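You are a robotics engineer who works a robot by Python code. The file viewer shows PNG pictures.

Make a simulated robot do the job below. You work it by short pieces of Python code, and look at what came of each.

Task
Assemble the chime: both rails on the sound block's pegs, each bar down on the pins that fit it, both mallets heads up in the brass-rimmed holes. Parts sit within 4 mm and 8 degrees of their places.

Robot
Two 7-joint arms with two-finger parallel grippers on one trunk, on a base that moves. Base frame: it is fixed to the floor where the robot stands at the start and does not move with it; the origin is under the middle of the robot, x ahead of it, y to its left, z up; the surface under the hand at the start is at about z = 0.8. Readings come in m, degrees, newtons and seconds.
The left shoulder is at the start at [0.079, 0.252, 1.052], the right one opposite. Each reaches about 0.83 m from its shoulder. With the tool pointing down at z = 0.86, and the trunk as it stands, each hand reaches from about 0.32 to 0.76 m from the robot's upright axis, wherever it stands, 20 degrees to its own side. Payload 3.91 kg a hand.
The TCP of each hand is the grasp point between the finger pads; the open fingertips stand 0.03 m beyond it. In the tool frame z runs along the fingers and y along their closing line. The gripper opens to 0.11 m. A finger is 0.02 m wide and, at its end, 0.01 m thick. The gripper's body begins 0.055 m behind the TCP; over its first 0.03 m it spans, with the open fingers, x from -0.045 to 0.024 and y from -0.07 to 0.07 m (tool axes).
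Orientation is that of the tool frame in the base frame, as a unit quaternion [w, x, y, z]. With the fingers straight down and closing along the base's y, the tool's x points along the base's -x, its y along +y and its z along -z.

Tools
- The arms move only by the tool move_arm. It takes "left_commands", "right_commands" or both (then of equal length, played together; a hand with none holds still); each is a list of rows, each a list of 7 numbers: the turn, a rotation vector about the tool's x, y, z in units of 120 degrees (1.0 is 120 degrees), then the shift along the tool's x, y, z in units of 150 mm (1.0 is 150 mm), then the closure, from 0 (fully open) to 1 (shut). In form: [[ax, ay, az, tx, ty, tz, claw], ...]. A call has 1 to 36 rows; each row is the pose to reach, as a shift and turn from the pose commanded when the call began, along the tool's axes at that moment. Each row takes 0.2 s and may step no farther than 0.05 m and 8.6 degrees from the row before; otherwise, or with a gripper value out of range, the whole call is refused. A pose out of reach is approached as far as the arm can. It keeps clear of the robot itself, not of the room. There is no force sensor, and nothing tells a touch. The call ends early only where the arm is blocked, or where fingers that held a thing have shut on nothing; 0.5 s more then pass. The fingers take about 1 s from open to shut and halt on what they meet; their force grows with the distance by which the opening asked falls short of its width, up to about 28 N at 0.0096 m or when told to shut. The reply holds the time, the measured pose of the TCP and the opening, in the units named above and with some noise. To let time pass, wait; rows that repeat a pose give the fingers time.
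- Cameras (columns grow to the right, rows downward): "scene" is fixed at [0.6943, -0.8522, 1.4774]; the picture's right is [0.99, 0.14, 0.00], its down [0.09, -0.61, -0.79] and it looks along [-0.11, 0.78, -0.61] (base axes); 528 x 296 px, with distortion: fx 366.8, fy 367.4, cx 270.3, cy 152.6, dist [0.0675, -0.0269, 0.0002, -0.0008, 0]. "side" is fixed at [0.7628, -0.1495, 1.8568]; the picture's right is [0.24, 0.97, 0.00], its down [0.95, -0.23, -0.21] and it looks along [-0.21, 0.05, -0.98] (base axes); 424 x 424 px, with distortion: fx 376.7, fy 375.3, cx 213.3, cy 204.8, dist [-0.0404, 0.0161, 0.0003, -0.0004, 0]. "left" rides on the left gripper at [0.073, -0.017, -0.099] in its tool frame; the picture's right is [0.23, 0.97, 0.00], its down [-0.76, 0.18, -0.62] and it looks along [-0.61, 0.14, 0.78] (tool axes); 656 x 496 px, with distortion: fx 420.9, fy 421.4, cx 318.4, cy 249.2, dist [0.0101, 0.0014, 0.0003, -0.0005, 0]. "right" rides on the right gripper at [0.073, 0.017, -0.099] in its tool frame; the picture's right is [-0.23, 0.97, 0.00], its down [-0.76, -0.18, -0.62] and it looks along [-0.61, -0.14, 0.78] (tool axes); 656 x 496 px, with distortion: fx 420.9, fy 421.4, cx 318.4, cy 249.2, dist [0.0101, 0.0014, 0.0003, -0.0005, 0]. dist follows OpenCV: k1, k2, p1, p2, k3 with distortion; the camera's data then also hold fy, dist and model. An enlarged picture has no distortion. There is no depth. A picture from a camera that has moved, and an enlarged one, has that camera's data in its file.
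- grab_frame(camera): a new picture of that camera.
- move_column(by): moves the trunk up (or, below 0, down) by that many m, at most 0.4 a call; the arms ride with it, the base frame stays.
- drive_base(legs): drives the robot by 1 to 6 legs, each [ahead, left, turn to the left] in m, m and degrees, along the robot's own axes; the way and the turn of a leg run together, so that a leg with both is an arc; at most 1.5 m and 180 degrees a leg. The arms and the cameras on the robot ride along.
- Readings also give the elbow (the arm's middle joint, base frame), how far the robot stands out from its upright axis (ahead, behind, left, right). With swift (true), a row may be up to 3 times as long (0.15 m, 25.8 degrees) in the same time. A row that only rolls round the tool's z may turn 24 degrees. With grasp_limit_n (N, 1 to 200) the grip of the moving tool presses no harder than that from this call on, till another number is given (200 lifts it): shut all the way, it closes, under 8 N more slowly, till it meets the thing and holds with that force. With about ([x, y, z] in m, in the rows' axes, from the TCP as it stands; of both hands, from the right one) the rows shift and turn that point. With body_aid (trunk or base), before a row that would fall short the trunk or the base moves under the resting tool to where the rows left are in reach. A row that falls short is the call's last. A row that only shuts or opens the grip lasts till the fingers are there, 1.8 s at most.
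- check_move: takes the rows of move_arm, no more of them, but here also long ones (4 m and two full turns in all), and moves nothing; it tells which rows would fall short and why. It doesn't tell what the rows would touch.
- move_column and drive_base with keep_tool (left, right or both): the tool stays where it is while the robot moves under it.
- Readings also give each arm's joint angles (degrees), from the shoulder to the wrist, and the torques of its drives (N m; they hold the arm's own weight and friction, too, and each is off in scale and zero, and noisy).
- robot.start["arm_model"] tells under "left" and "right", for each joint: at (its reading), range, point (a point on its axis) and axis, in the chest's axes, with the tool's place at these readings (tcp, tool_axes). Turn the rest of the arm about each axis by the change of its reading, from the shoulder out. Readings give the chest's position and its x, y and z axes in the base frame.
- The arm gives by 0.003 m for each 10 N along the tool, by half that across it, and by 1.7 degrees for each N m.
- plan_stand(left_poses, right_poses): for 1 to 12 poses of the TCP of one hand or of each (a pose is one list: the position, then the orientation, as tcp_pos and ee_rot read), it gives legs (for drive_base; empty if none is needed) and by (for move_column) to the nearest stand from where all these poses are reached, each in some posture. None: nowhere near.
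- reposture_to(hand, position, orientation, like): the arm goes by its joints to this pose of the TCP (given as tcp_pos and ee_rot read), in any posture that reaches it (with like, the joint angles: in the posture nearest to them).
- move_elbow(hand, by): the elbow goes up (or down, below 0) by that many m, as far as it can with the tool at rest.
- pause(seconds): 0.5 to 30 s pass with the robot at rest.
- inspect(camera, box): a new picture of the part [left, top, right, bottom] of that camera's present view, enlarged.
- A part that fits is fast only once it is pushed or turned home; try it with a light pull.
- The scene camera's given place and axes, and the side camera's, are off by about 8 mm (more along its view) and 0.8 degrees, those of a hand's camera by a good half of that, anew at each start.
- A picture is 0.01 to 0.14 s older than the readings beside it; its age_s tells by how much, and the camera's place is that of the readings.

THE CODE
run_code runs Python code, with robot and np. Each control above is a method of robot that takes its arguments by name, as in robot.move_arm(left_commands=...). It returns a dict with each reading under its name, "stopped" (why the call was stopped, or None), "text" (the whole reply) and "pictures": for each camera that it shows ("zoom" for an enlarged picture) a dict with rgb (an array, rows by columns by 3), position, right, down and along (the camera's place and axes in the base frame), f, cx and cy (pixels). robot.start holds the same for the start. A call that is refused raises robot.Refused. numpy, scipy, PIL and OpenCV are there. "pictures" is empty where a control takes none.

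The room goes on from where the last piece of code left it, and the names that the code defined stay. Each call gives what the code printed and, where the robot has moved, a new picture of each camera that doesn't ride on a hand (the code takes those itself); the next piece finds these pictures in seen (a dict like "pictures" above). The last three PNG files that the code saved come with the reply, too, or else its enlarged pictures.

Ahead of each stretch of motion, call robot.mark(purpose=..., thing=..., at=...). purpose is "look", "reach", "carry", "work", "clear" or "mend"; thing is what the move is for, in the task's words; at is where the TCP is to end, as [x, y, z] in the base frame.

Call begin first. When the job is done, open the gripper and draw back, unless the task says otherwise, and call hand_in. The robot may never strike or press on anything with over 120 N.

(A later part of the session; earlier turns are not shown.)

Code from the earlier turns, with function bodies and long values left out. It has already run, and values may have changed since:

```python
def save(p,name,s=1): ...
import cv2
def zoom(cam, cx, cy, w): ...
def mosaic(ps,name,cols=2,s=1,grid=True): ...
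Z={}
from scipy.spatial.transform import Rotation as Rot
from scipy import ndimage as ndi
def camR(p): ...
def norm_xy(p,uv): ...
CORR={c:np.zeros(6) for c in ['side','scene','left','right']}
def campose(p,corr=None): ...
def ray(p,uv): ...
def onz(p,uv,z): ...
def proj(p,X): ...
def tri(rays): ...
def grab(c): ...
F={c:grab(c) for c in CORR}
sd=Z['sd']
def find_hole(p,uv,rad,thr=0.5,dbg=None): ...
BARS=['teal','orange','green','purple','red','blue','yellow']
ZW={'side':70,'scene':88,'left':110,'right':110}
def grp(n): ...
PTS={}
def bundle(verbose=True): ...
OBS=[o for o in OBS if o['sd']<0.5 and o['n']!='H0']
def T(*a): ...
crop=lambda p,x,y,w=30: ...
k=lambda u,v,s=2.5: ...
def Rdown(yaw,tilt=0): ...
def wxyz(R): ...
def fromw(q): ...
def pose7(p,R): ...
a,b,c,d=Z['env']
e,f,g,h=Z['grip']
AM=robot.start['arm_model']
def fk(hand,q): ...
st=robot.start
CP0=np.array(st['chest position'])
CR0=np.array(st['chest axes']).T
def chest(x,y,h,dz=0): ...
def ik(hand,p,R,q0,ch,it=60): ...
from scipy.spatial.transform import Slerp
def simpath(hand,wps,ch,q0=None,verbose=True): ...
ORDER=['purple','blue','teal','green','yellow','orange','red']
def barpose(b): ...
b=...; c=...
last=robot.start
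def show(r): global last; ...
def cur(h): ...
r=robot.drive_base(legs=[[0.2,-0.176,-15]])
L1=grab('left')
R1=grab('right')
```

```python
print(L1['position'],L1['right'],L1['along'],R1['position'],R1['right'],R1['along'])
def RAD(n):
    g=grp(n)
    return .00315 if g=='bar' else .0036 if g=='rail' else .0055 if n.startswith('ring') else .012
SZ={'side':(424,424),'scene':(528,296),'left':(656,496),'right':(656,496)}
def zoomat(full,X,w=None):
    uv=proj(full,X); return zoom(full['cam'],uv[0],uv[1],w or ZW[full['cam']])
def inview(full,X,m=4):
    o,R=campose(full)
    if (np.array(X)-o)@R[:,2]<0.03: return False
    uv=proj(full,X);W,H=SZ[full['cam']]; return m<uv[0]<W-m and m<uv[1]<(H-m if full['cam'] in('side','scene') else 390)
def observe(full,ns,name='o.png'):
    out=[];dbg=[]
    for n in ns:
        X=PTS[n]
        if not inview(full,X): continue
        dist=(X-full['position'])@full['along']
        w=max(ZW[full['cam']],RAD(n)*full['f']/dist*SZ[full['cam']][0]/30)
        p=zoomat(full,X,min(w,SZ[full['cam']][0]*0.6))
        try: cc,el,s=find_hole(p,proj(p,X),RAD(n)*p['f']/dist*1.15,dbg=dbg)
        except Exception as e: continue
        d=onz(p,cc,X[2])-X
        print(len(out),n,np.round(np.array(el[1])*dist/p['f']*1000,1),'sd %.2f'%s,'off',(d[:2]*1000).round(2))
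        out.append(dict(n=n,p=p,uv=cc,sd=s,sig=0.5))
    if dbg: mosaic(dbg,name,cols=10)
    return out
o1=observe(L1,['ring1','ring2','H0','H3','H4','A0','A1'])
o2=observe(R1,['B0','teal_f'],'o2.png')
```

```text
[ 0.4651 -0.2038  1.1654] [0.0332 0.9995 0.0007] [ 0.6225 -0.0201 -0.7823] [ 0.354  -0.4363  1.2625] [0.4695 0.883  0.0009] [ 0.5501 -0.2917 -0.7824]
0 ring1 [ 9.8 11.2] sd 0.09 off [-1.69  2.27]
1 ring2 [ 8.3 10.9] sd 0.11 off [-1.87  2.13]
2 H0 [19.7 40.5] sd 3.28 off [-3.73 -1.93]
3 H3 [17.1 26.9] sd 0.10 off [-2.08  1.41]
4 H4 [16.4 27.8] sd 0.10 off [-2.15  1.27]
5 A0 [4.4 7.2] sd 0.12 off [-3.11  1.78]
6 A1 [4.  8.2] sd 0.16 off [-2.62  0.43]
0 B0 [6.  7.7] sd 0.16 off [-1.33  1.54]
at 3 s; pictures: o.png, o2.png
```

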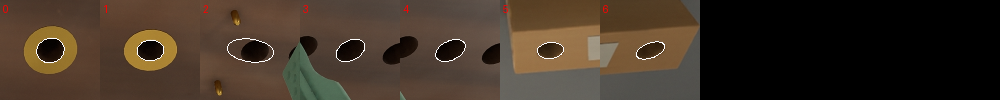

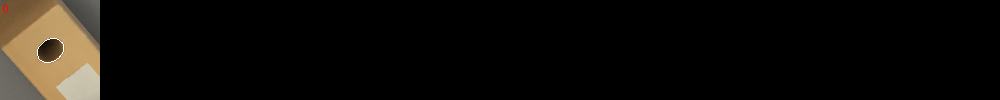

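```python
OBS+=[o for o in o1+o2 if o['sd']<0.4]
bundle()
GRIP={'left':0.0,'right':0.0}
def clo(gap): return float(np.clip(1-gap/0.11,0,1))
def plan(h,wps,start=None,v=0.045,w=8.0,blend=0.025,acc=0.012,vend=0.003,hold=0,gspan=None):
    """wps: list of (pos,R,closure). smooth, corner-rounded rows relative to the start pose"""
    p0,R0=cur(h) if start is None else start
    P=[np.array(p0,float)]+[np.array(x[0],float) for x in wps];Rs=[R0]+[x[1] for x in wps];C=[GRIP[h]]+[x[2] for x in wps]
    L=[max(np.linalg.norm(P[i+1]-P[i]),np.degrees((Rs[i].inv()*Rs[i+1]).magnitude())/w*v,1e-5) for i in range(len(wps))]
    S=np.r_[0,np.cumsum(L)];N=600;s=np.linspace(0,S[-1],N)
    Q=np.array([np.interp(s,S,[p[k] for p in P]) for k in range(3)]).T
    qs=Slerp(S,Rot.concatenate(Rs))(np.clip(s,0,S[-1])).as_quat()
    for i in range(1,N):
        if qs[i]@qs[i-1]<0: qs[i]*=-1
    cs=np.interp(s,S,C)
    A=np.c_[Q,qs]
    nb=int(min(blend/S[-1]*N,N/2-1))
    if nb>0 and len(wps)>1:
        pad=np.r_[2*A[0]-A[nb:0:-1],A,2*A[-1]-A[-2:-nb-2:-1]]
        A=ndi.uniform_filter1d(pad,2*nb+1,axis=0)[nb:-nb]
    Q=A[:,:3];RR=Rot.from_quat(A[:,3:])
    ds=np.maximum(np.linalg.norm(np.diff(Q,axis=0),axis=1),np.degrees((RR[:-1].inv()*RR[1:]).magnitude())/w*v)+1e-9
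    u=np.r_[0,np.cumsum(ds)];U=u[-1];um=(u[1:]+u[:-1])/2
    vel=np.minimum(v,np.minimum(np.sqrt(vend**2+2*acc*um),np.sqrt(vend**2+2*acc*0.8*(U-um))))
    t=np.r_[0,np.cumsum(ds/vel)];n=max(1,int(np.ceil(t[-1])))
    idx=np.interp(np.linspace(0,t[-1],n+1)[1:],t,np.arange(N))
    rows=[]
    for x in idx:
        i=min(int(x),N-2);fr=x-i;a=A[i]*(1-fr)+A[i+1]*fr
        R=Rot.from_quat(a[3:])
        rows.append([*map(float,(R0.inv()*R).as_rotvec(degrees=True)/120),*map(float,R0.inv().apply(a[:3]-p0)/0.15),float(np.clip(cs[i]*(1-fr)+cs[i+1]*fr,0,1))])
    return rows+[rows[-1]]*hold
CMD={h:cur(h) for h in('left','right')}
LOG=[]
def go(h,wps,kw={},**a):
    rows=plan(h,wps,start=CMD[h],**a)
    r=robot.move_arm(**{h+'_commands':rows},**kw)
    GRIP[h]=rows[-1][-1];CMD[h]=(np.array(wps[-1][0],float),wps[-1][1])
    after(h,r,len(rows));return r
def after(h,r,n=0):
    global last; last=r
    p,R=cur(h);M=R.as_matrix()
    print('rows',n,'t',r['time'],'stopped',r['stopped'],'base',r['robot x, y, heading'],'chest',r['chest position'])
    print(' ',h,p,'meas-cmd mm',((p-CMD[h][0])*1000).round(1),'deg',(R*CMD[h][1].inv()).as_rotvec(degrees=True).round(2),'gap',r[h+'_finger_gap'])
    print('  q',r[h+'_joint angles'],'tau',r[h+'_joint torques'],'elb',r[h+'_elbow'])
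    extra=[l for l in r['text'].split('\n') if l.split(':')[0] not in r]
    if extra: print('  TEXT',extra)
    LOG.append((h,CMD[h],r))
def yawof(v): return float(np.degrees(np.arctan2(v[1],v[0])))
cA=(PTS['A0']+PTS['A1'])/2;yA=yawof(PTS['A0']-PTS['A1']);print(cA,yA)
w=[([cA[0]-.015,cA[1]-.008,.935],Rdown(yA),clo(.046)),([cA[0],cA[1],.885],Rdown(yA),clo(.046))]
rows=plan('left',w);print(len(rows));print(robot.check_move(left_commands=rows)['text'])
```

```text
side [ 0.4429 -3.9422 -1.289 ] [-0.2004  0.2835  0.0899] +- [2.5 2.6 2.7] [0.07 0.08 0.11] rms 0.35
scene [-0.7986 -0.584  15.888 ] [-0.3114 -0.3878 -0.2229] +- [2.4 2.3 2.5] [0.03 0.09 0.07] rms 0.42
left [0.1494 1.4632 3.058 ] [-0.587   0.1395  0.0202] +- [1.8 2.  2.4] [0.07 0.09 0.1 ] rms 0.36
right [-1.5917  1.381   0.0496] [-0.4255  0.0687  0.3607] +- [1.7 1.9 2.3] [0.08 0.11 0.1 ] rms 0.33
pt sd [2.3875 2.0651] 2.581313907589332
[0.8968 0.0192 0.823 ] -84.38685930479062
15
every row is in reach
at 3 s; pictures: scene, side
```

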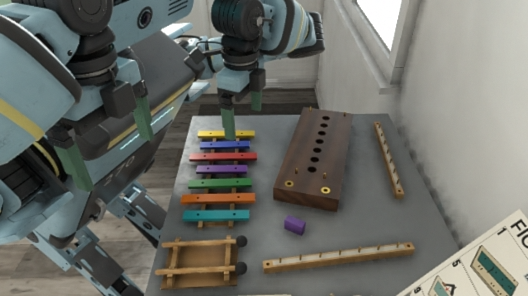

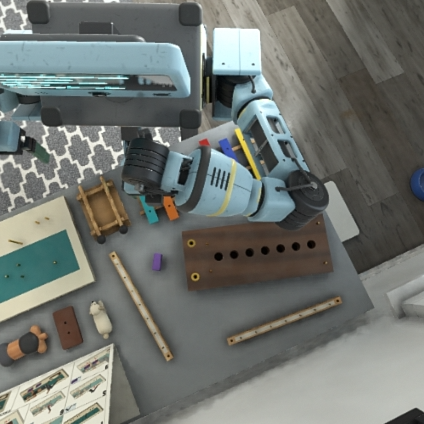

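```python
CMD['left']=(np.array([.5398,-.2075,1.0667]),Rdown(-15.05))
robot.mark(purpose='reach',thing='far rail',at=[float(cA[0]),float(cA[1]),0.836])
r=go('left',w)
L2=grab('left');save(L2,'L.png',1.5)
```

```text
rows 15 t 6.0 stopped None base [0.1718, -0.2015, -15.0] chest [0.234, -0.2158, 1.0628]
  left [0.8954 0.019  0.885 ] meas-cmd mm [-1.4 -0.2  0. ] deg [-0.08 -0.08  0.22] gap 0.0457
  q [122.8, 43.9, -85.4, 61.3, 87.8, -93.9, -51.8] tau [15.09, 0.08, 7.79, 0.91, -0.11, 0.08, 0.02] elb [0.6205, 0.1561, 1.0533]
at 6 s; pictures: scene, side, L.png
```

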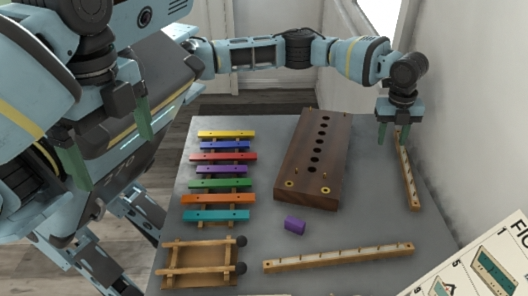

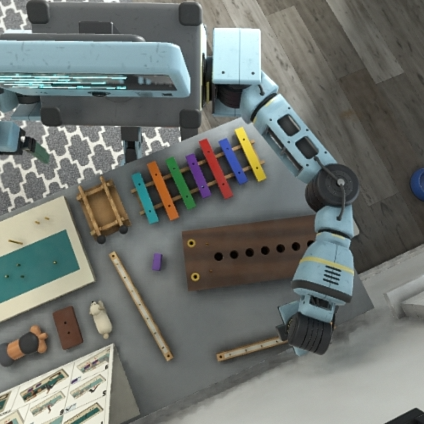

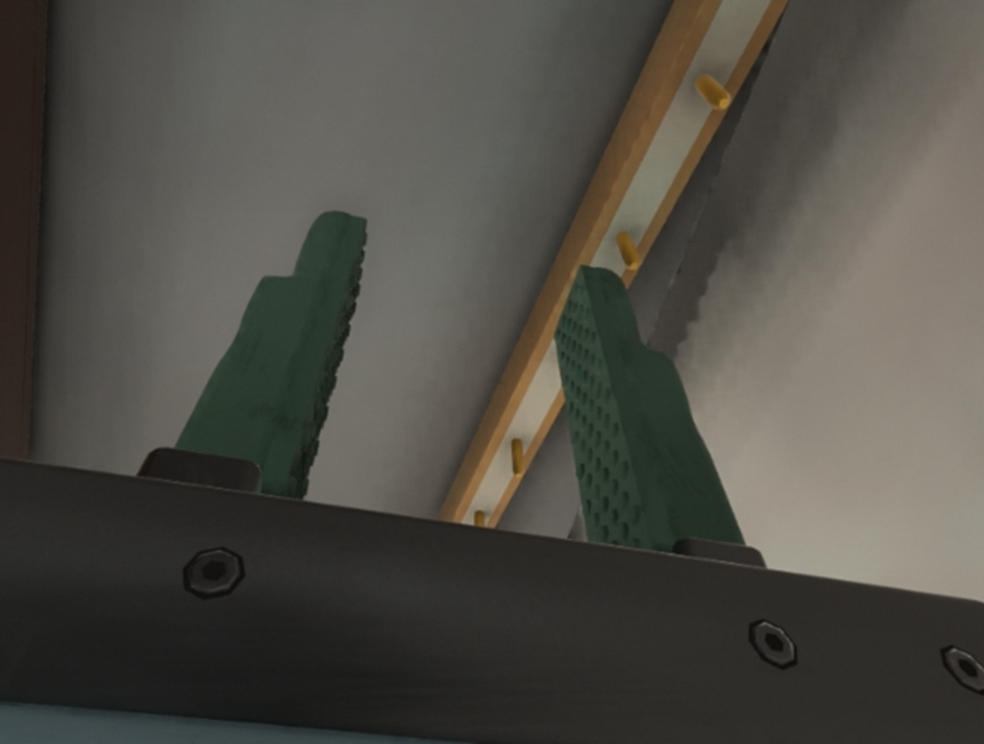

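```python
S_=grab('scene');D_=grab('side')
a=zoom('scene',408,190,88);b=zoom('scene',400,140,88);c=zoom('side',245,348,70);d=zoom('side',320,320,100)
mosaic([a,b,c,d],'a.png',s=1.5)
def diffimg(p,q):
    return np.clip(np.abs(p['rgb'].astype(int)-q['rgb'].astype(int))*3,0,255).astype(np.uint8)
mosaic([diffimg(S_,F['scene']),diffimg(D_,F['side'])],'b.png',s=1.5)
_=observe(D_,['ring1','ring2','H2','H3','B0','B1','teal_n','red_f'])
```

```text
0 ring1 [10.6 10.8] sd 0.06 off [-0.13 -0.  ]
1 ring2 [10.7 10.9] sd 0.05 off [-0.12 -0.12]
2 H2 [23.4 23.8] sd 0.12 off [ 0.03 -0.06]
3 H3 [23.3 23.9] sd 0.09 off [ 0.07 -0.07]
4 B0 [6.7 7.2] sd 0.07 off [0.12 0.06]
5 B1 [7.  7.4] sd 0.10 off [0.06 0.02]
6 teal_n [6.2 6.3] sd 0.08 off [-0.   -0.08]
7 red_f [6.3 6.4] sd 0.07 off [0.1  0.14]
at 6 s; pictures: a.png, b.png, o.png
```

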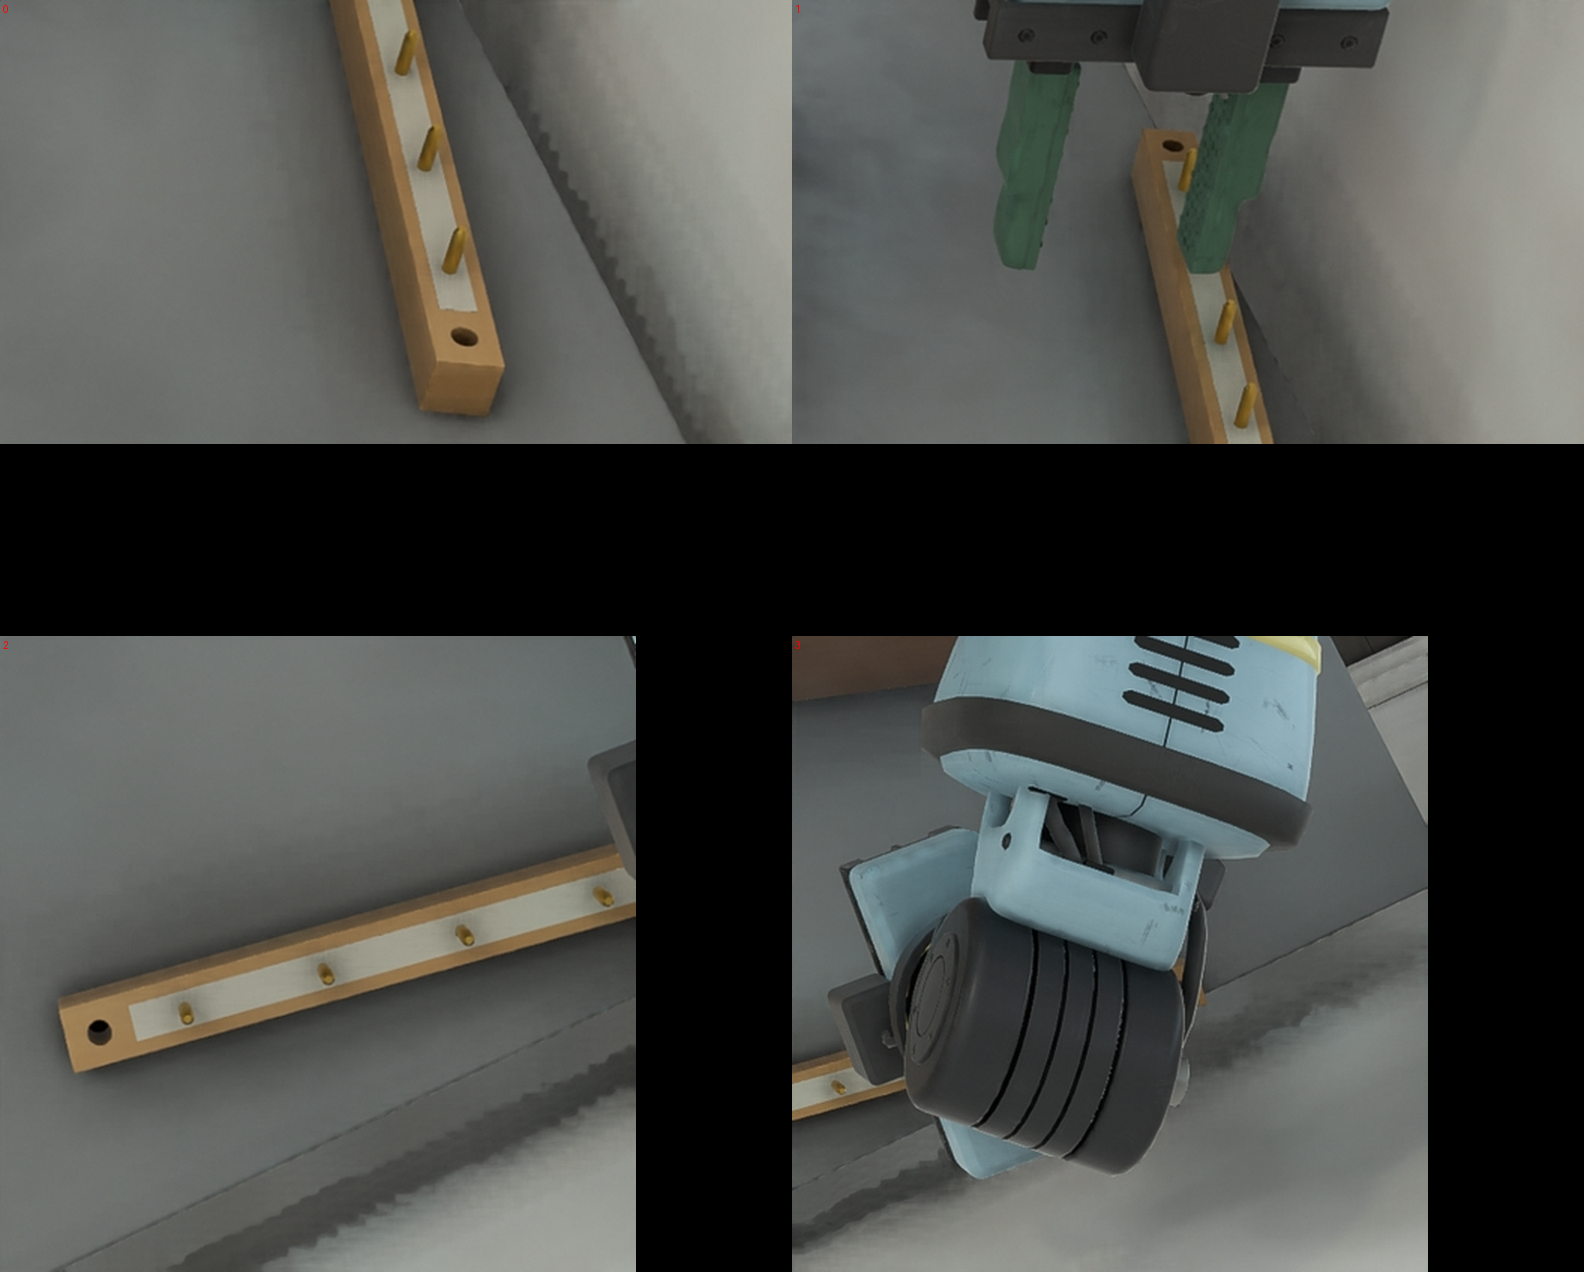

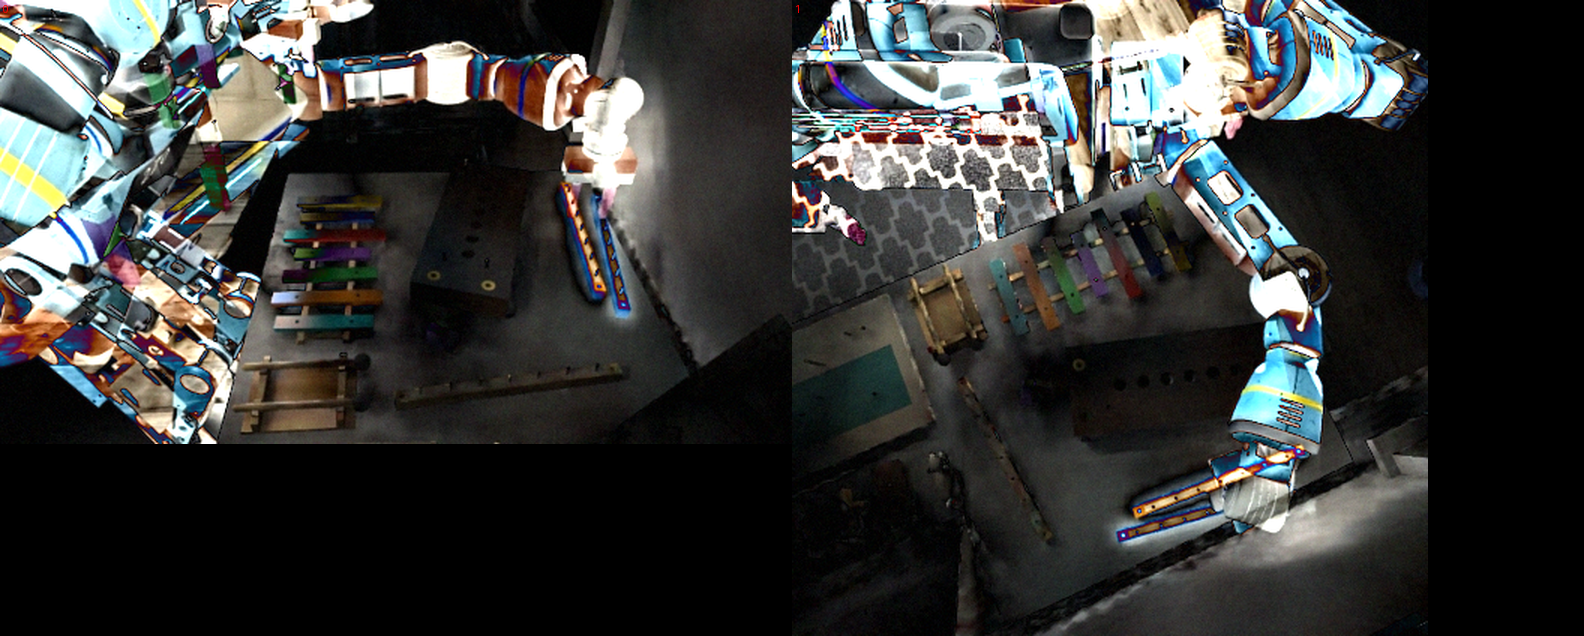

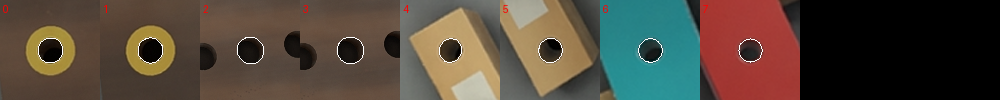

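```python
zr=PTS['B0'][2]
def holeat(p,uv,z,rad):
    X=onz(p,uv,z);dist=(X-p['position'])@p['along']
    cc,el,s=find_hole(p,uv,rad*p['f']/dist*1.1);return cc,s
u0,s0=holeat(a,k(464,337,1.5),zr,.0036);u1,s1=holeat(b,k(1173-792,146,1.5),zr,.0036);u2,s2=holeat(c,k(99,1032-636,1.5),zr,.0036)
A0=onz(a,u0,zr);A1=onz(b,u1,zr);print(A0,onz(c,u2,zr),A1,np.linalg.norm(A0-A1),s0,s1,s2)
A0=(A0+onz(c,u2,zr))/2
cA=(A0+A1)/2;yA=yawof(A0-A1);print(cA,yA)
_,_,ce,de=Z['env']
Wp=T(ce,k(492,995-636,1.5),de,k(1230-792,880-636,1.5))[0];Tc=T(ce,k(389,939-636,1.5),de,k(1187-792,968-636,1.5))[0]
Te=onz(a,k(687,441,1.5),Tc[2]);print(Wp,Tc,Te,yawof(Tc-Te))
dw=(Tc-Te)/np.linalg.norm(Tc-Te);nw=np.array([dw[1],-dw[0],0])
print('wall-table',(Wp-Tc)@nw,'wall - rail centre',(Wp-cA)@nw,'A0',(Wp-A0)@nw,'A1',(Wp-A1)@nw)
p,R=cur('left')
def ontoolplane(pic,uv,h,axis,val,pose=None):
    p,R=cur(h) if pose is None else pose
    o,d=ray(pic,uv);o=R.inv().apply(o-p);d=R.inv().apply(d);return o+d*(val-o[axis])/d[axis]
print('body',ontoolplane(b,k(988-792,57,1.5),'left',0,-.022),ontoolplane(b,k(1374-792,67,1.5),'left',0,-.022))
print('tips',ontoolplane(b,k(1035-792,269,1.5),'left',0,-.01),ontoolplane(b,k(1003-792,268,1.5),'left',0,-.01),ontoolplane(b,k(1187-792,272,1.5),'left',0,-.01),ontoolplane(b,k(1222-792,273,1.5),'left',0,-.01))
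print('wrist far',[ (onz(d,k(u-792,v-636,1.5),1.075)-p)@nw for u,v in[(1120,1173),(1000,1140),(920,1105),(1188,1090)]])
print('body far',[ (onz(d,k(u-792,v-636,1.5),.97)-p)@nw for u,v in[(980,1177),(1040,1153)]])
print('handcam tips',ontoolplane(L2,k(366,218,1.5),'left',2,.03),ontoolplane(L2,k(582,266,1.5),'left',2,.03),ontoolplane(L2,k(555,338,1.5),'left',2,.03))
print('handcam pins',[onz(L2,k(u,v,1.5),zr+.016) for u,v in [(723,103),(632,264),(518,472)]])
print('side pins',[onz(c,k(u,v-636,1.5),zr+.016) for u,v in [(187,1018),(328,979),(468,940),(607,901)]])
```

```text
[ 0.944  -0.1691  0.823 ] [ 0.944  -0.1693  0.823 ] [0.9397 0.1347 0.823 ] 0.3038544044925442 0.09426684405525193 0.11461512341155458 0.09298691382680352
[ 0.9418 -0.0172  0.823 ] -89.18435025863047
[0.949  0.2725 0.9027] [0.9265 0.2696 0.8031] [ 1.0053 -0.1799  0.8031] 99.94483038329973
wall-table 0.02266275578750288 wall - rail centre 0.0570996076532688 A0 0.08121095910218491 A1 0.03298825620435268
body [-0.022  -0.0519 -0.0582] [-0.022   0.0589 -0.0578]
tips [-0.01   -0.0206  0.0269] [-0.01   -0.0304  0.0268] [-0.01    0.0258  0.0266] [-0.01    0.0365  0.0266]
wrist far [np.float64(0.05037019839642682), np.float64(0.026241765588834932), np.float64(0.006584539497672286), np.float64(0.037005159219859425)]
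body far [np.float64(0.05984787310630669), np.float64(0.061303827761475554)]
handcam tips [ 0.0078 -0.0254  0.03  ] [0.0073 0.0239 0.03  ] [-0.0134  0.0241  0.03  ]
handcam pins [array([0.9362, 0.0673, 0.839 ]), array([0.9362, 0.0258, 0.839 ]), array([ 0.9373, -0.0569,  0.839 ])]
side pins [array([ 0.9435, -0.1435,  0.839 ]), array([ 0.943 , -0.1016,  0.839 ]), array([ 0.9424, -0.0597,  0.839 ]), array([ 0.9418, -0.0178,  0.839 ])]
at 6 s; pictures: none, as the robot has not moved
```

```python
def pin_hull(p,B,rad,h,axis=np.array([0,0,1.]),ch=.0025,tipf=.53):
    t=np.linspace(0,2*np.pi,40,endpoint=False)
    e1=np.cross(axis,[1,0,0.01]);e1/=np.linalg.norm(e1);e2=np.cross(axis,e1)
    C=np.outer(np.cos(t),e1)+np.outer(np.sin(t),e2)
    X=np.r_[B+C*rad,B+C*rad+axis*(h-ch),B+C*rad*tipf+axis*h]
    uv=proj(p,X).astype(np.float32);H=cv2.convexHull(uv)[:,0].astype(float);H=np.r_[H,H[:1]]
    s=np.r_[0,np.cumsum(np.linalg.norm(np.diff(H,axis=0),axis=1))];u=np.linspace(0,s[-1],80,endpoint=False)
    Pp=np.c_[np.interp(u,s,H[:,0]),np.interp(u,s,H[:,1])]
    Tn=np.roll(Pp,-1,0)-np.roll(Pp,1,0);Nn=np.c_[Tn[:,1],-Tn[:,0]];Nn/=np.linalg.norm(Nn,axis=1)[:,None]
    return Pp,Nn
def fit_pin(p,B,rad=.0025,h=.016,search=.003,dbg=None,axis=np.array([0,0,1.])):
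    B=np.array(B,float);dist=(B-p['position'])@p['along'];pxm=p['f']/dist;rp=rad*pxm
    im=np.sqrt(p['rgb'].astype(np.float32));im=cv2.GaussianBlur(im,(0,0),max(0.8,rp/14))
    gx=np.gradient(im,axis=1);gy=np.gradient(im,axis=0)
    def score(Pp,Nn,D):
        Q=Pp[None]+D[:,None];g=0
        for ch in range(3):
            a=ndi.map_coordinates(gx[...,ch],[Q[...,1],Q[...,0]],order=1);b=ndi.map_coordinates(gy[...,ch],[Q[...,1],Q[...,0]],order=1)
            g=g+(a*Nn[:,0]+b*Nn[:,1])**2
        return (g**.3).mean(1)
    for rng,stp in [(search*pxm,max(.7,rp/12)),(max(2,rp/5),max(.25,rp/50)),(max(.5,rp/25),max(.05,rp/250))]:
        Pp,Nn=pin_hull(p,B,rad,h,axis);g=np.arange(-rng,rng+1e-6,stp);D=np.array(np.meshgrid(g,g)).reshape(2,-1).T
        s=score(Pp,Nn,D);dd=D[np.argmax(s)]
        M=B+axis*h/2;uv=proj(p,M)+dd;B=onz(p,uv,M[2])-axis*h/2
    if dbg is not None:
        Pp,_=pin_hull(p,B,rad,h,axis);S=140/(.026*pxm)
        t=cv2.warpAffine(p['rgb'],np.array([[S,0,70-S*uv[0]],[0,S,70-S*uv[1]]]),(140,140),flags=cv2.INTER_CUBIC)
        for q in (Pp[::2]-uv)*S+70:
            if 0<=q[0]<139 and 0<=q[1]<139: t[int(round(q[1])),int(round(q[0]))]=(255,0,255)
        dbg.append(t)
    return B,uv,s.max()
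def pins_of(E0,E1):
    c=(E0+E1)/2;u=(E1-E0)/np.linalg.norm(E1-E0);return [c+u*(i-3)*.04207 for i in range(7)]
def obs_pins(full,items,dbg,rad=.0025,h=.016,search=.003):
    out=[]
    for n,B in items:
        M=B+[0,0,h/2]
        if not inview(full,M,8): continue
        dist=(M-full['position'])@full['along']
        p=zoomat(full,M,max(ZW[full['cam']],min(300,.045*full['f']/dist)))
        B2,uv,s=fit_pin(p,B,rad,h,search,dbg)
        print(len(dbg)-1,full['cam'],n,'off',((B2-B)[:2]*1000).round(2),'score %.2f'%s)
        out.append(dict(n=n,p=p,uv=uv,sd=0,sig=max(.5,.00012*p['f']/dist),B=B2))
    return out
dbg=[];pa=pins_of(A0,A1)
it=lambda idx,off=0:[(f'pinA{i}',pa[i]+[off,0,0]) for i in idx]
zb=PTS['ring1'][2];sh=PTS['ring1']-[.6401,-.1757,zb]
PEG={f'peg{i}':np.array([*xy,zb])+sh for i,xy in enumerate([(.6541,-.1346),(.6704,.1699),(.7258,-.1425),(.7781,.1581)])}
o=obs_pins(D_,it([0,1,2,3]),dbg)+obs_pins(S_,it([0,1,2,3]),dbg)+obs_pins(L2,it([2,4,5],-.0045),dbg)
o+=obs_pins(S_,list(PEG.items()),dbg,.003)+obs_pins(D_,[(n,PEG[n]) for n in('peg0','peg2')],dbg,.003)
for n in('peg1','peg3'):
    B2,uv,s=fit_pin(sd[1],PEG[n],.003,dbg=dbg);print(n,(B2-PEG[n])*1000);o.append(dict(n=n,p=sd[1],uv=uv,sd=0,sig=.5))
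mosaic(dbg,'o.png',cols=8,s=1.3)
```

```text
0 side pinA0 off [0.7  0.48] score 0.86
1 side pinA1 off [0.47 0.5 ] score 0.84
2 side pinA2 off [ 0.72 -0.49] score 0.85
3 side pinA3 off [ 0.6  -0.57] score 0.80
4 scene pinA0 off [0.88 0.82] score 1.13
5 scene pinA1 off [0.9  0.89] score 1.14
6 scene pinA2 off [0.88 0.83] score 1.18
7 scene pinA3 off [0.83 0.85] score 1.11
8 left pinA2 off [0.88 0.79] score 0.60
9 left pinA4 off [0.63 1.02] score 0.41
10 left pinA5 off [ 0.56 -0.21] score 0.36
11 scene peg0 off [-0.48 -0.56] score 1.18
12 scene peg1 off [-0.22 -1.16] score 1.42
13 scene peg2 off [-0.71 -0.72] score 1.16
14 scene peg3 off [-0.78 -2.02] score 1.37
15 side peg0 off [-0.45 -0.18] score 1.22
16 side peg2 off [-0.67 -0.48] score 0.99
peg1 [-0.3246 -1.6132  0.    ]
peg3 [-0.9576 -2.3444  0.    ]
at 6 s; pictures: o.png
```

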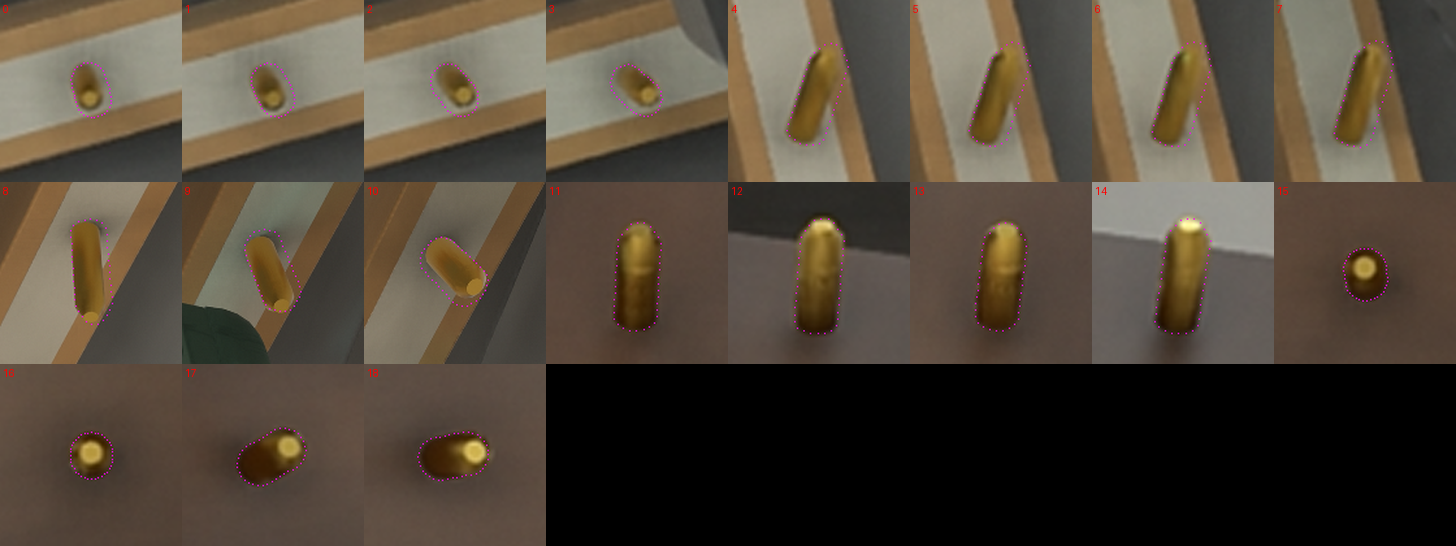

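```python
opeg=o[11:]
def pins_of(E0,E1):
    c=(E0+E1)/2;u=(E1-E0)/np.linalg.norm(E1-E0);return [c+u*(i-3)*.04205+[0,0,.0003] for i in range(7)]
dbg=[];pa=pins_of(A0,A1)
o=obs_pins(D_,it([0,1,2,3]),dbg,.002)+obs_pins(S_,it([0,1,2,3]),dbg,.002)+obs_pins(L2,it([2,4,5],-.0045),dbg,.002)
mosaic(dbg,'o.png',cols=8,s=1.3)
def grp(n):
    if n.endswith('_n') or n.endswith('_f'): return 'bar'
    if n[0]=='H' or n.startswith('ring'): return 'blk'
    if n in('A0','A1','B0','B1','A0b','A1b','B0b','B1b'): return 'rail'
    if n.startswith('peg'): return 'peg'
    if n[:4] in('pinA','pinB'): return 'pinT'
    if n[:4] in('pinN','pinF'): return 'pinU'
    return n
OBS+=o+opeg+[dict(n='A0b',p=a,uv=u0,sd=0),dict(n='A0b',p=c,uv=u2,sd=0)]
def finger_res(pic,uvs,pose,axis,val,want,sig):
    def f(C):
        o,Rc=campose(pic,C[pic['cam']]);p,R=pose;out=[]
        for uv in uvs:
            n=norm_xy(pic,uv);d=R.inv().apply(Rc@np.r_[n,1]);oo=R.inv().apply(o-p);out.append(oo+d*(val-oo[axis])/d[axis])
        return (np.mean(out,0)-want)/np.array(sig)
    return f
EXTRA=[finger_res(b,[k(1035-792,269,1.5),k(1187-792,272,1.5)],cur('left'),0,-.01,[-.01,0,.03],[1,.0007,.0008]),
       finger_res(L2,[k(366,218,1.5),k(582,266,1.5)],cur('left'),2,.03,[.01,0,.03],[.0012,.0008,1])]
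V=bundle();print(V[:,:3]*1000,np.degrees(V[:,3:]))
print([f(CORR) for f in EXTRA])
for n in PTS: print(n,PTS[n])
for bb in BARS: print(bb,np.linalg.norm(PTS[bb+'_n']-PTS[bb+'_f']))
print(np.linalg.norm(PTS['peg0']-PTS['peg1']),np.linalg.norm(PTS['peg2']-PTS['peg3']),np.linalg.norm(PTS['B0']-PTS['B1']))
```

```text
0 side pinA0 off [ 0.2  -0.09] score 1.23
1 side pinA1 off [ 0.02 -0.22] score 1.23
2 side pinA2 off [ 0.08 -0.13] score 1.21
3 side pinA3 off [-0.   -0.24] score 1.06
4 scene pinA0 off [0.04 0.04] score 1.31
5 scene pinA1 off [0.08 0.14] score 1.32
6 scene pinA2 off [ 0.05 -0.  ] score 1.30
7 scene pinA3 off [0.09 0.24] score 1.24
8 left pinA2 off [0.27 0.92] score 0.86
9 left pinA4 off [0.35 0.59] score 0.63
10 left pinA5 off [0.38 0.41] score 0.60
side [ 1.878  -4.0168  3.97  ] [-0.1448  0.2821  0.0048] +- [1.5 1.3 1.4] [0.06 0.07 0.07] rms 0.34
scene [-0.5328  1.3471 20.8233] [-0.3148 -0.4838 -0.2448] +- [1.1 0.8 1.4] [0.03 0.06 0.05] rms 0.43
left [ 1.9926 -1.8128  5.557 ] [-0.5544  0.192  -0.0453] +- [0.6 0.8 1. ] [0.07 0.07 0.07] rms 0.32
right [-0.4276 -2.2326  2.4655] [-0.3784  0.1176  0.2869] +- [1.  0.9 1.1] [0.08 0.09 0.08] rms 0.35
pt sd [0.5428 0.6701] 0.9268583802239978
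[[ 0.0885 -0.2824  0.2549]
 [-0.1996 -0.0979 -0.1666]
 [ 0.282   0.25   -0.0532]
 [-0.0993  0.0055  0.0658]
 [ 0.0917 -0.0436 -0.0418]
 [ 0.      0.      0.    ]] [[ 0.0178 -0.0049  0.0176]
 [-0.0088 -0.0042 -0.016 ]
 [-0.0217  0.0239 -0.0019]
 [-0.0238 -0.0152  0.0096]
 [ 0.01    0.0199  0.0012]
 [ 0.      0.      0.    ]]
[array([-0.    , -0.0614, -0.9459]), array([0.9072, 0.5451, 0.    ])]
A0 [ 0.9097 -0.1295  0.8188]
A1 [0.8796 0.1725 0.8188]
B0 [ 0.6179 -0.389   0.8188]
B1 [ 0.9074 -0.2986  0.8188]
H0 [ 0.6927 -0.1131  0.8472]
H1 [ 0.6941 -0.0688  0.8452]
H2 [ 0.6986 -0.027   0.8452]
H3 [0.7033 0.0146 0.8452]
H4 [0.7081 0.0562 0.8452]
H5 [0.7127 0.0978 0.8452]
H6 [0.7175 0.1395 0.8452]
blue_f [0.4688 0.0055 0.818 ]
blue_n [ 0.3904 -0.0097  0.818 ]
green_f [ 0.502  -0.1558  0.818 ]
green_n [ 0.4138 -0.1729  0.818 ]
orange_f [ 0.5164 -0.2099  0.818 ]
orange_n [ 0.4182 -0.227   0.818 ]
purple_f [ 0.4855 -0.1044  0.818 ]
purple_n [ 0.4115 -0.116   0.818 ]
red_f [ 0.4906 -0.0472  0.818 ]
red_n [ 0.3875 -0.0652  0.818 ]
ring1 [ 0.6373 -0.1727  0.8452]
ring2 [ 0.7265 -0.1828  0.8452]
teal_f [ 0.5186 -0.2659  0.818 ]
teal_n [ 0.4349 -0.279   0.818 ]
yellow_f [0.467  0.0593 0.818 ]
yellow_n [0.3734 0.0446 0.818 ]
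A0b [ 0.9421 -0.1667  0.8188]
peg0 [ 0.6508 -0.1319  0.8531]
peg1 [0.6668 0.1711 0.8531]
peg2 [ 0.7222 -0.14    0.8531]
peg3 [0.7738 0.1587 0.8531]
pinA0 [ 0.9418 -0.141   0.8272]
pinA1 [ 0.9411 -0.0991  0.8272]
pinA2 [ 0.9404 -0.057   0.8272]
pinA3 [ 0.9397 -0.0151  0.8272]
pinA4 [0.9391 0.0269 0.8272]
pinA5 [0.9385 0.0689 0.8272]
teal 0.08476896891811951
orange 0.09968798659714717
green 0.08976427591527013
purple 0.07488903554262982
red 0.10464458849512748
blue 0.07989129231229473
yellow 0.09479949035450713
0.3034905770947666 0.3031231056516244 0.3033237365939639
at 6 s; pictures: o.png
```

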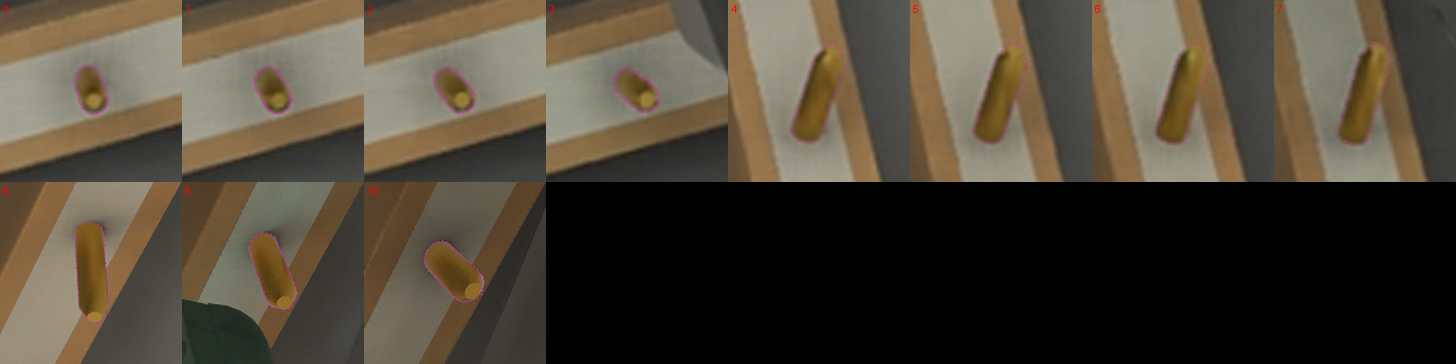

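```python
def scale_res(C):
    # bar hole spacings (75..105 mm) as triangulated by the two fixed cameras
    def P(n):
        rs=[]
        for o in SOBS[n]:
            oo,Rc=campose(o['p'],C[o['p']['cam']]);d=Rc@np.r_[norm_xy(o['p'],o['uv']),1];rs.append((oo,d/np.linalg.norm(d)))
        return tri(rs)[0]
    return np.array([(np.linalg.norm(P('H1')-P('H6'))-.21)/.00015])
SOBS={n:[o for o in OBS if o['n']==n and o['p']['cam'] in('side','scene')] for n in('H1','H6')}
EXTRA.append(scale_res);bundle()
A0=PTS['A0b'];A1=onz(b,u1,A0[2]);uA=(A0-A1)/np.linalg.norm(A0-A1);cA=(A0+A1)/2;yA=yawof(uA)
print(A0,A1,np.linalg.norm(A0-A1),yA,PTS['ring1'],PTS['red_n'],T(ce,k(389,939-636,1.5),de,k(1187-792,968-636,1.5)))
gA=cA+uA*.075;gA[2]=A0[2]+.0145
off=np.array([.0008,0,0])
robot.mark(purpose='reach',thing='far rail',at=gA.tolist())
r=go('left',[(gA+off+[0,0,.045],Rdown(yA),clo(.036)),(gA+off,Rdown(yA),clo(.036))],blend=.012,acc=.008)
L3=grab('left');save(L3,'L.png')
mosaic([zoom('scene',420,150,120),zoom('side',280,360,90)],'a.png',s=1.5)
```

```text
side [ 1.4999 -4.3782  2.7338] [-0.1502  0.3046 -0.0071] +- [1.5 1.3 1.1] [0.06 0.07 0.07] rms 0.34
scene [-0.662   1.334  19.6751] [-0.3169 -0.4888 -0.2504] +- [1.1 0.8 1.1] [0.03 0.06 0.05] rms 0.42
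left [ 2.1668 -2.0186  5.0154] [-0.55    0.2026 -0.0481] +- [0.6 0.8 1. ] [0.07 0.07 0.07] rms 0.32
right [-0.7479 -2.4683  1.8114] [-0.3904  0.1133  0.2823] +- [0.9 0.9 1. ] [0.08 0.09 0.08] rms 0.36
pt sd [0.502  0.6475] 0.9255468529878049
[ 0.9424 -0.1667  0.8185] [0.9376 0.1373 0.8185] 0.30401469051716884 -89.08727019756618 [ 0.6372 -0.1727  0.845 ] [ 0.387  -0.0651  0.8178] (array([0.9243, 0.2726, 0.7983]), array([0.4, 0.4]))
rows 9 t 8.3 stopped None base [0.1718, -0.2015, -15.0] chest [0.234, -0.2157, 1.0628]
  left [ 0.9415 -0.0888  0.8322] meas-cmd mm [-0.5  0.9 -0.8] deg [-0.25  0.24  0.22] gap 0.0347
  q [118.8, 17.4, -83.8, 26.2, 84.1, -88.8, -65.2] tau [18.07, 0.48, 4.55, 1.33, -0.06, 0.0, -0.05] elb [0.6502, 0.007, 1.0327]
at 8 s; pictures: scene, side, L.png, a.png
```

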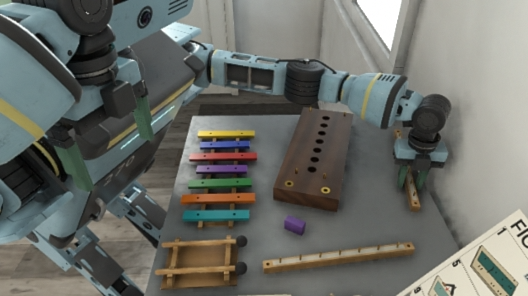

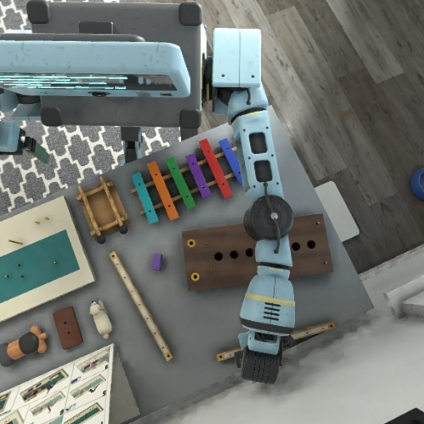

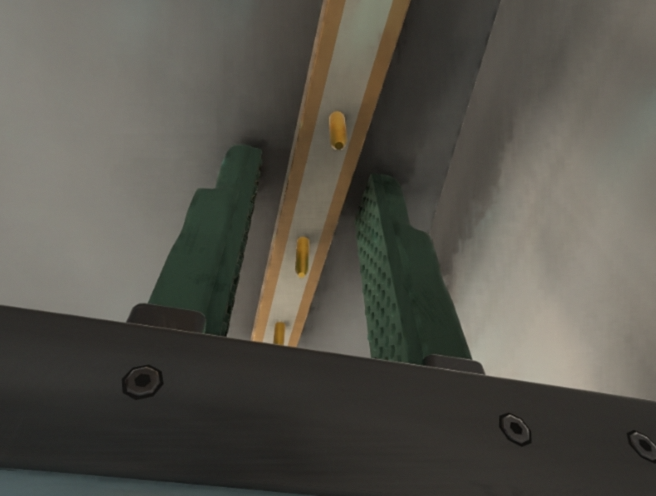

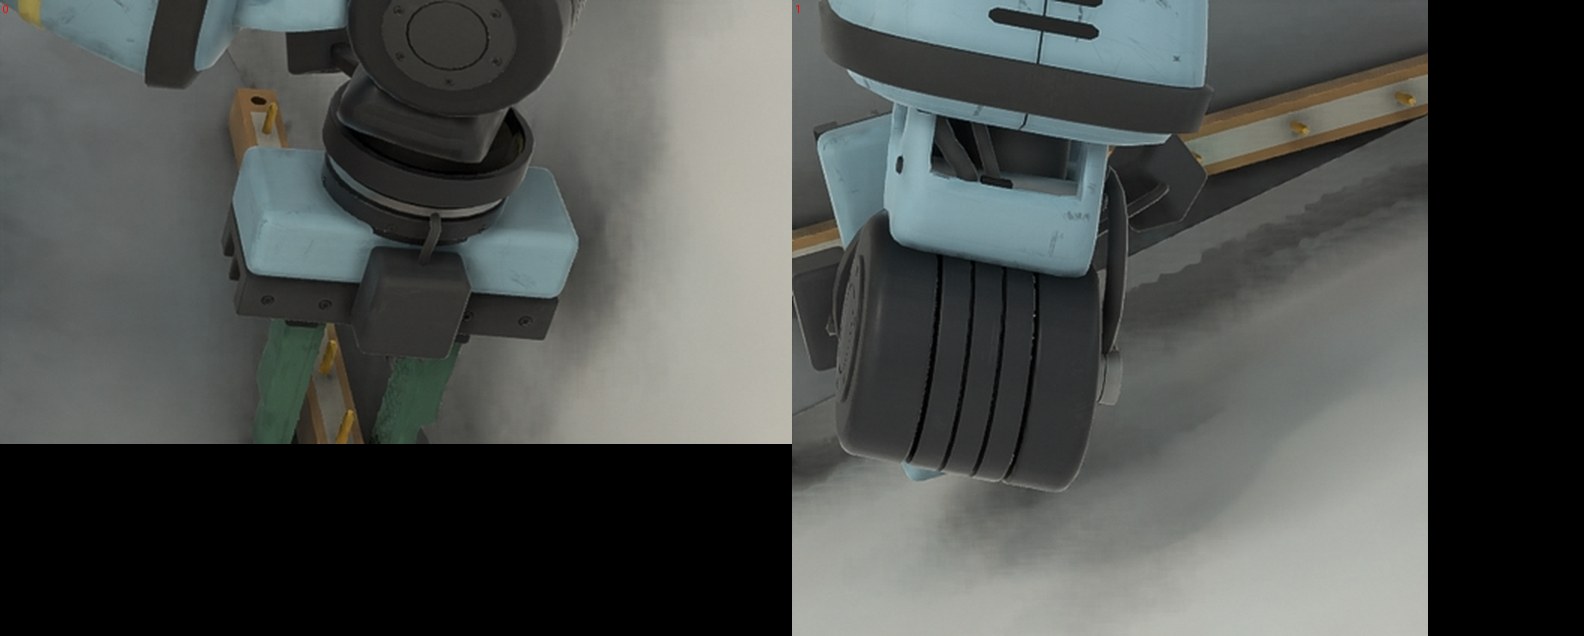

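```python
def grip(h,c,**kw):
    r=robot.move_arm(**{h+'_commands':[[0,0,0,0,0,0,float(c)]]},**kw);GRIP[h]=c;after(h,r,1);return r
dbg=[];pa=pins_of(A0,A1)
o=obs_pins(L3,it([1,2]),dbg,.002);OBS+=o
r=grip('left',1.0)
L4=grab('left');S_=grab('scene');D_=grab('side')
o4=obs_pins(L4,it([1,2]),dbg,.002)
mosaic(dbg,'p.png',cols=8)
PTS['A1b']=A1
oh=observe(D_,['A0b','A1b']);oh2=observe(S_,['A0b','A1b'],'o2.png')
print([o['uv'] for o in o4],[ (o['p']['f'],o['p']['cx'],o['p']['cy']) for o in o4])
```

```text
0 left pinA1 off [1.98 0.04] score 0.81
1 left pinA2 off [1.93 0.23] score 0.74
rows 1 t 8.8 stopped None base [0.1718, -0.2015, -15.0] chest [0.2341, -0.2158, 1.0628]
  left [ 0.9415 -0.0888  0.8323] meas-cmd mm [-0.5  0.9 -0.7] deg [-0.25  0.24  0.22] gap 0.0176
  q [118.8, 17.4, -83.8, 26.3, 84.0, -88.8, -65.2] tau [17.67, 0.53, 4.55, 1.37, -0.01, -0.05, -0.01] elb [0.6502, 0.007, 1.0327]
2 left pinA1 off [ 2.09 -0.06] score 0.85
3 left pinA2 off [2.01 0.11] score 0.73
0 A0b [7.  7.3] sd 0.10 off [ 0.21 -0.06]
1 A1b [6.8 7.5] sd 0.13 off [-0.14 -0.16]
0 A0b [4.8 7.7] sd 0.08 off [0.18 0.06]
1 A1b [3.8 7.4] sd 0.10 off [-0.04  0.16]
[array([356.7073, 256.6822]), array([358.1076, 256.8123])] [(1973.2, 432.7, 218.8), (1597.3, 285.7, 703.7)]
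at 9 s; pictures: scene, side, p.png, o.png, o2.png
```

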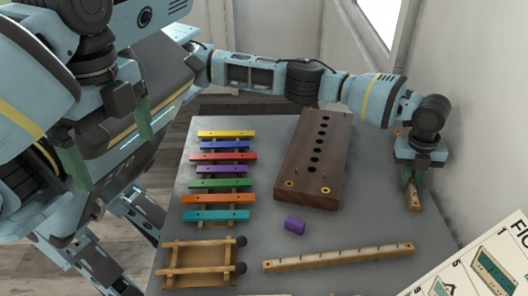

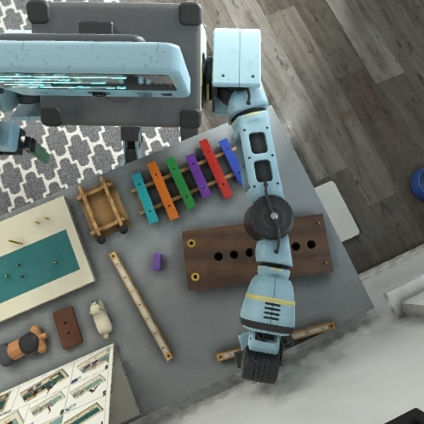

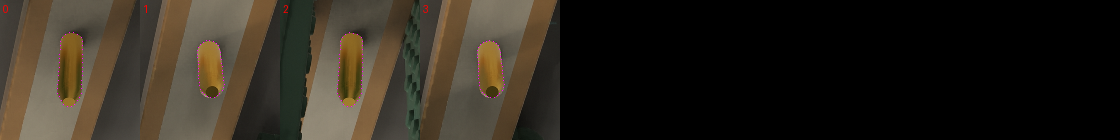

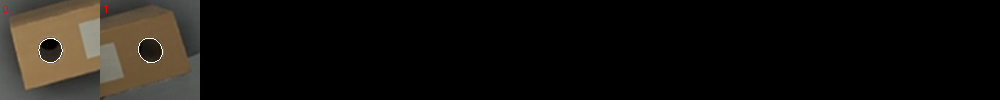

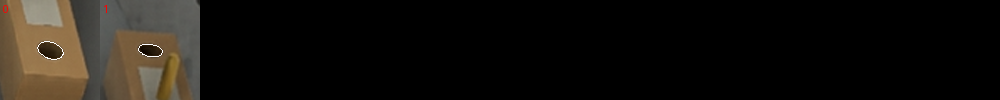

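```python
for pic,(h,cm,rr) in [(L2,LOG[0]),(L3,LOG[1]),(L4,LOG[2])]:
    R=fromw(rr['left_ee_rot']);print(R.inv().apply(pic['position']-rr['left_tcp_pos']),R.inv().apply(pic['along']),R.inv().apply(pic['right']))
    pf,Rf,_,_=fk('left',rr['left_joint angles']);cr=np.array(rr['chest axes']).T;print('  fk',cr@pf+rr['chest position']-rr['left_tcp_pos'],(Rot.from_matrix(cr@Rf)*R.inv()).as_rotvec(degrees=True))
def move_held(h,src,dst,z=None):
    """planar move of the commanded pose that takes the two points src onto dst"""
    src=np.array(src);dst=np.array(dst)
    dy=(yawof(dst[1]-dst[0])-yawof(src[1]-src[0])+180)%360-180
    Rz=Rot.from_euler('z',dy,degrees=True);p,R=CMD[h]
    return dst.mean(0)+Rz.apply(p-src.mean(0)),Rz*R
zb=PTS['ring1'][2]
def atz(p,z): return np.array([p[0],p[1],z])
pT,RT=move_held('left',[A0+[.0002,0,0],A1],[atz(PTS['peg2'],zb+.02),atz(PTS['peg3'],zb+.02)])
print(pT)
robot.mark(purpose='carry',thing='far rail',at=pT.tolist())
p0,R0=CMD['left']
Rm=Slerp([0,1],Rot.concatenate([R0,RT]))
r=go('left',[(p0+[-.003,0,.02],R0,1),(p0+[-.05,0,.088],Rm(.1),1),(pT+[.02,0,.045],RT,1),(pT+[0,0,.025],RT,1)],blend=.02,acc=.008,v=.035)
L5=grab('left');S_=grab('scene');D_=grab('side');save(L5,'L.png')
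ps=[zoomat(S_,PTS['peg2']+[0,0,.01]),zoomat(S_,PTS['peg3']),zoomat(D_,PTS['peg2']),zoomat(D_,PTS['peg3'])]
mosaic(ps,'a.png',s=1.3)
```

```text
[ 0.0746 -0.0169 -0.0985] [-0.6066  0.1429  0.782 ] [ 0.2281  0.9737 -0.0009]
  fk [ 0.0013  0.0001 -0.0003] [-0.0044 -0.0041  0.0414]
[ 0.0741 -0.0159 -0.0994] [-0.6062  0.1439  0.7821] [ 0.2272  0.9738 -0.0031]
  fk [-0.     -0.0002  0.0003] [ 0.0057 -0.0975  0.0152]
[ 0.0741 -0.0158 -0.0995] [-0.6062  0.144   0.7821] [ 0.2268  0.9739 -0.0036]
  fk [ 0.0001 -0.0006  0.0002] [ 0.0961 -0.1475 -0.0879]
[ 0.7359 -0.0644  0.8795]
rows 12 t 11.7 stopped None base [0.1718, -0.2015, -15.0] chest [0.2335, -0.2158, 1.0637]
  left [ 0.7354 -0.0651  0.9052] meas-cmd mm [-0.5 -0.7  0.7] deg [-0.09 -0.07  0.01] gap 0.0173
  q [122.4, 53.5, -82.4, 106.5, 91.9, -96.9, -31.5] tau [12.22, -0.07, 9.0, 0.6, -0.05, -0.17, 0.01] elb [0.5961, 0.2064, 1.0557]
at 12 s; pictures: scene, side, L.png, a.png
```

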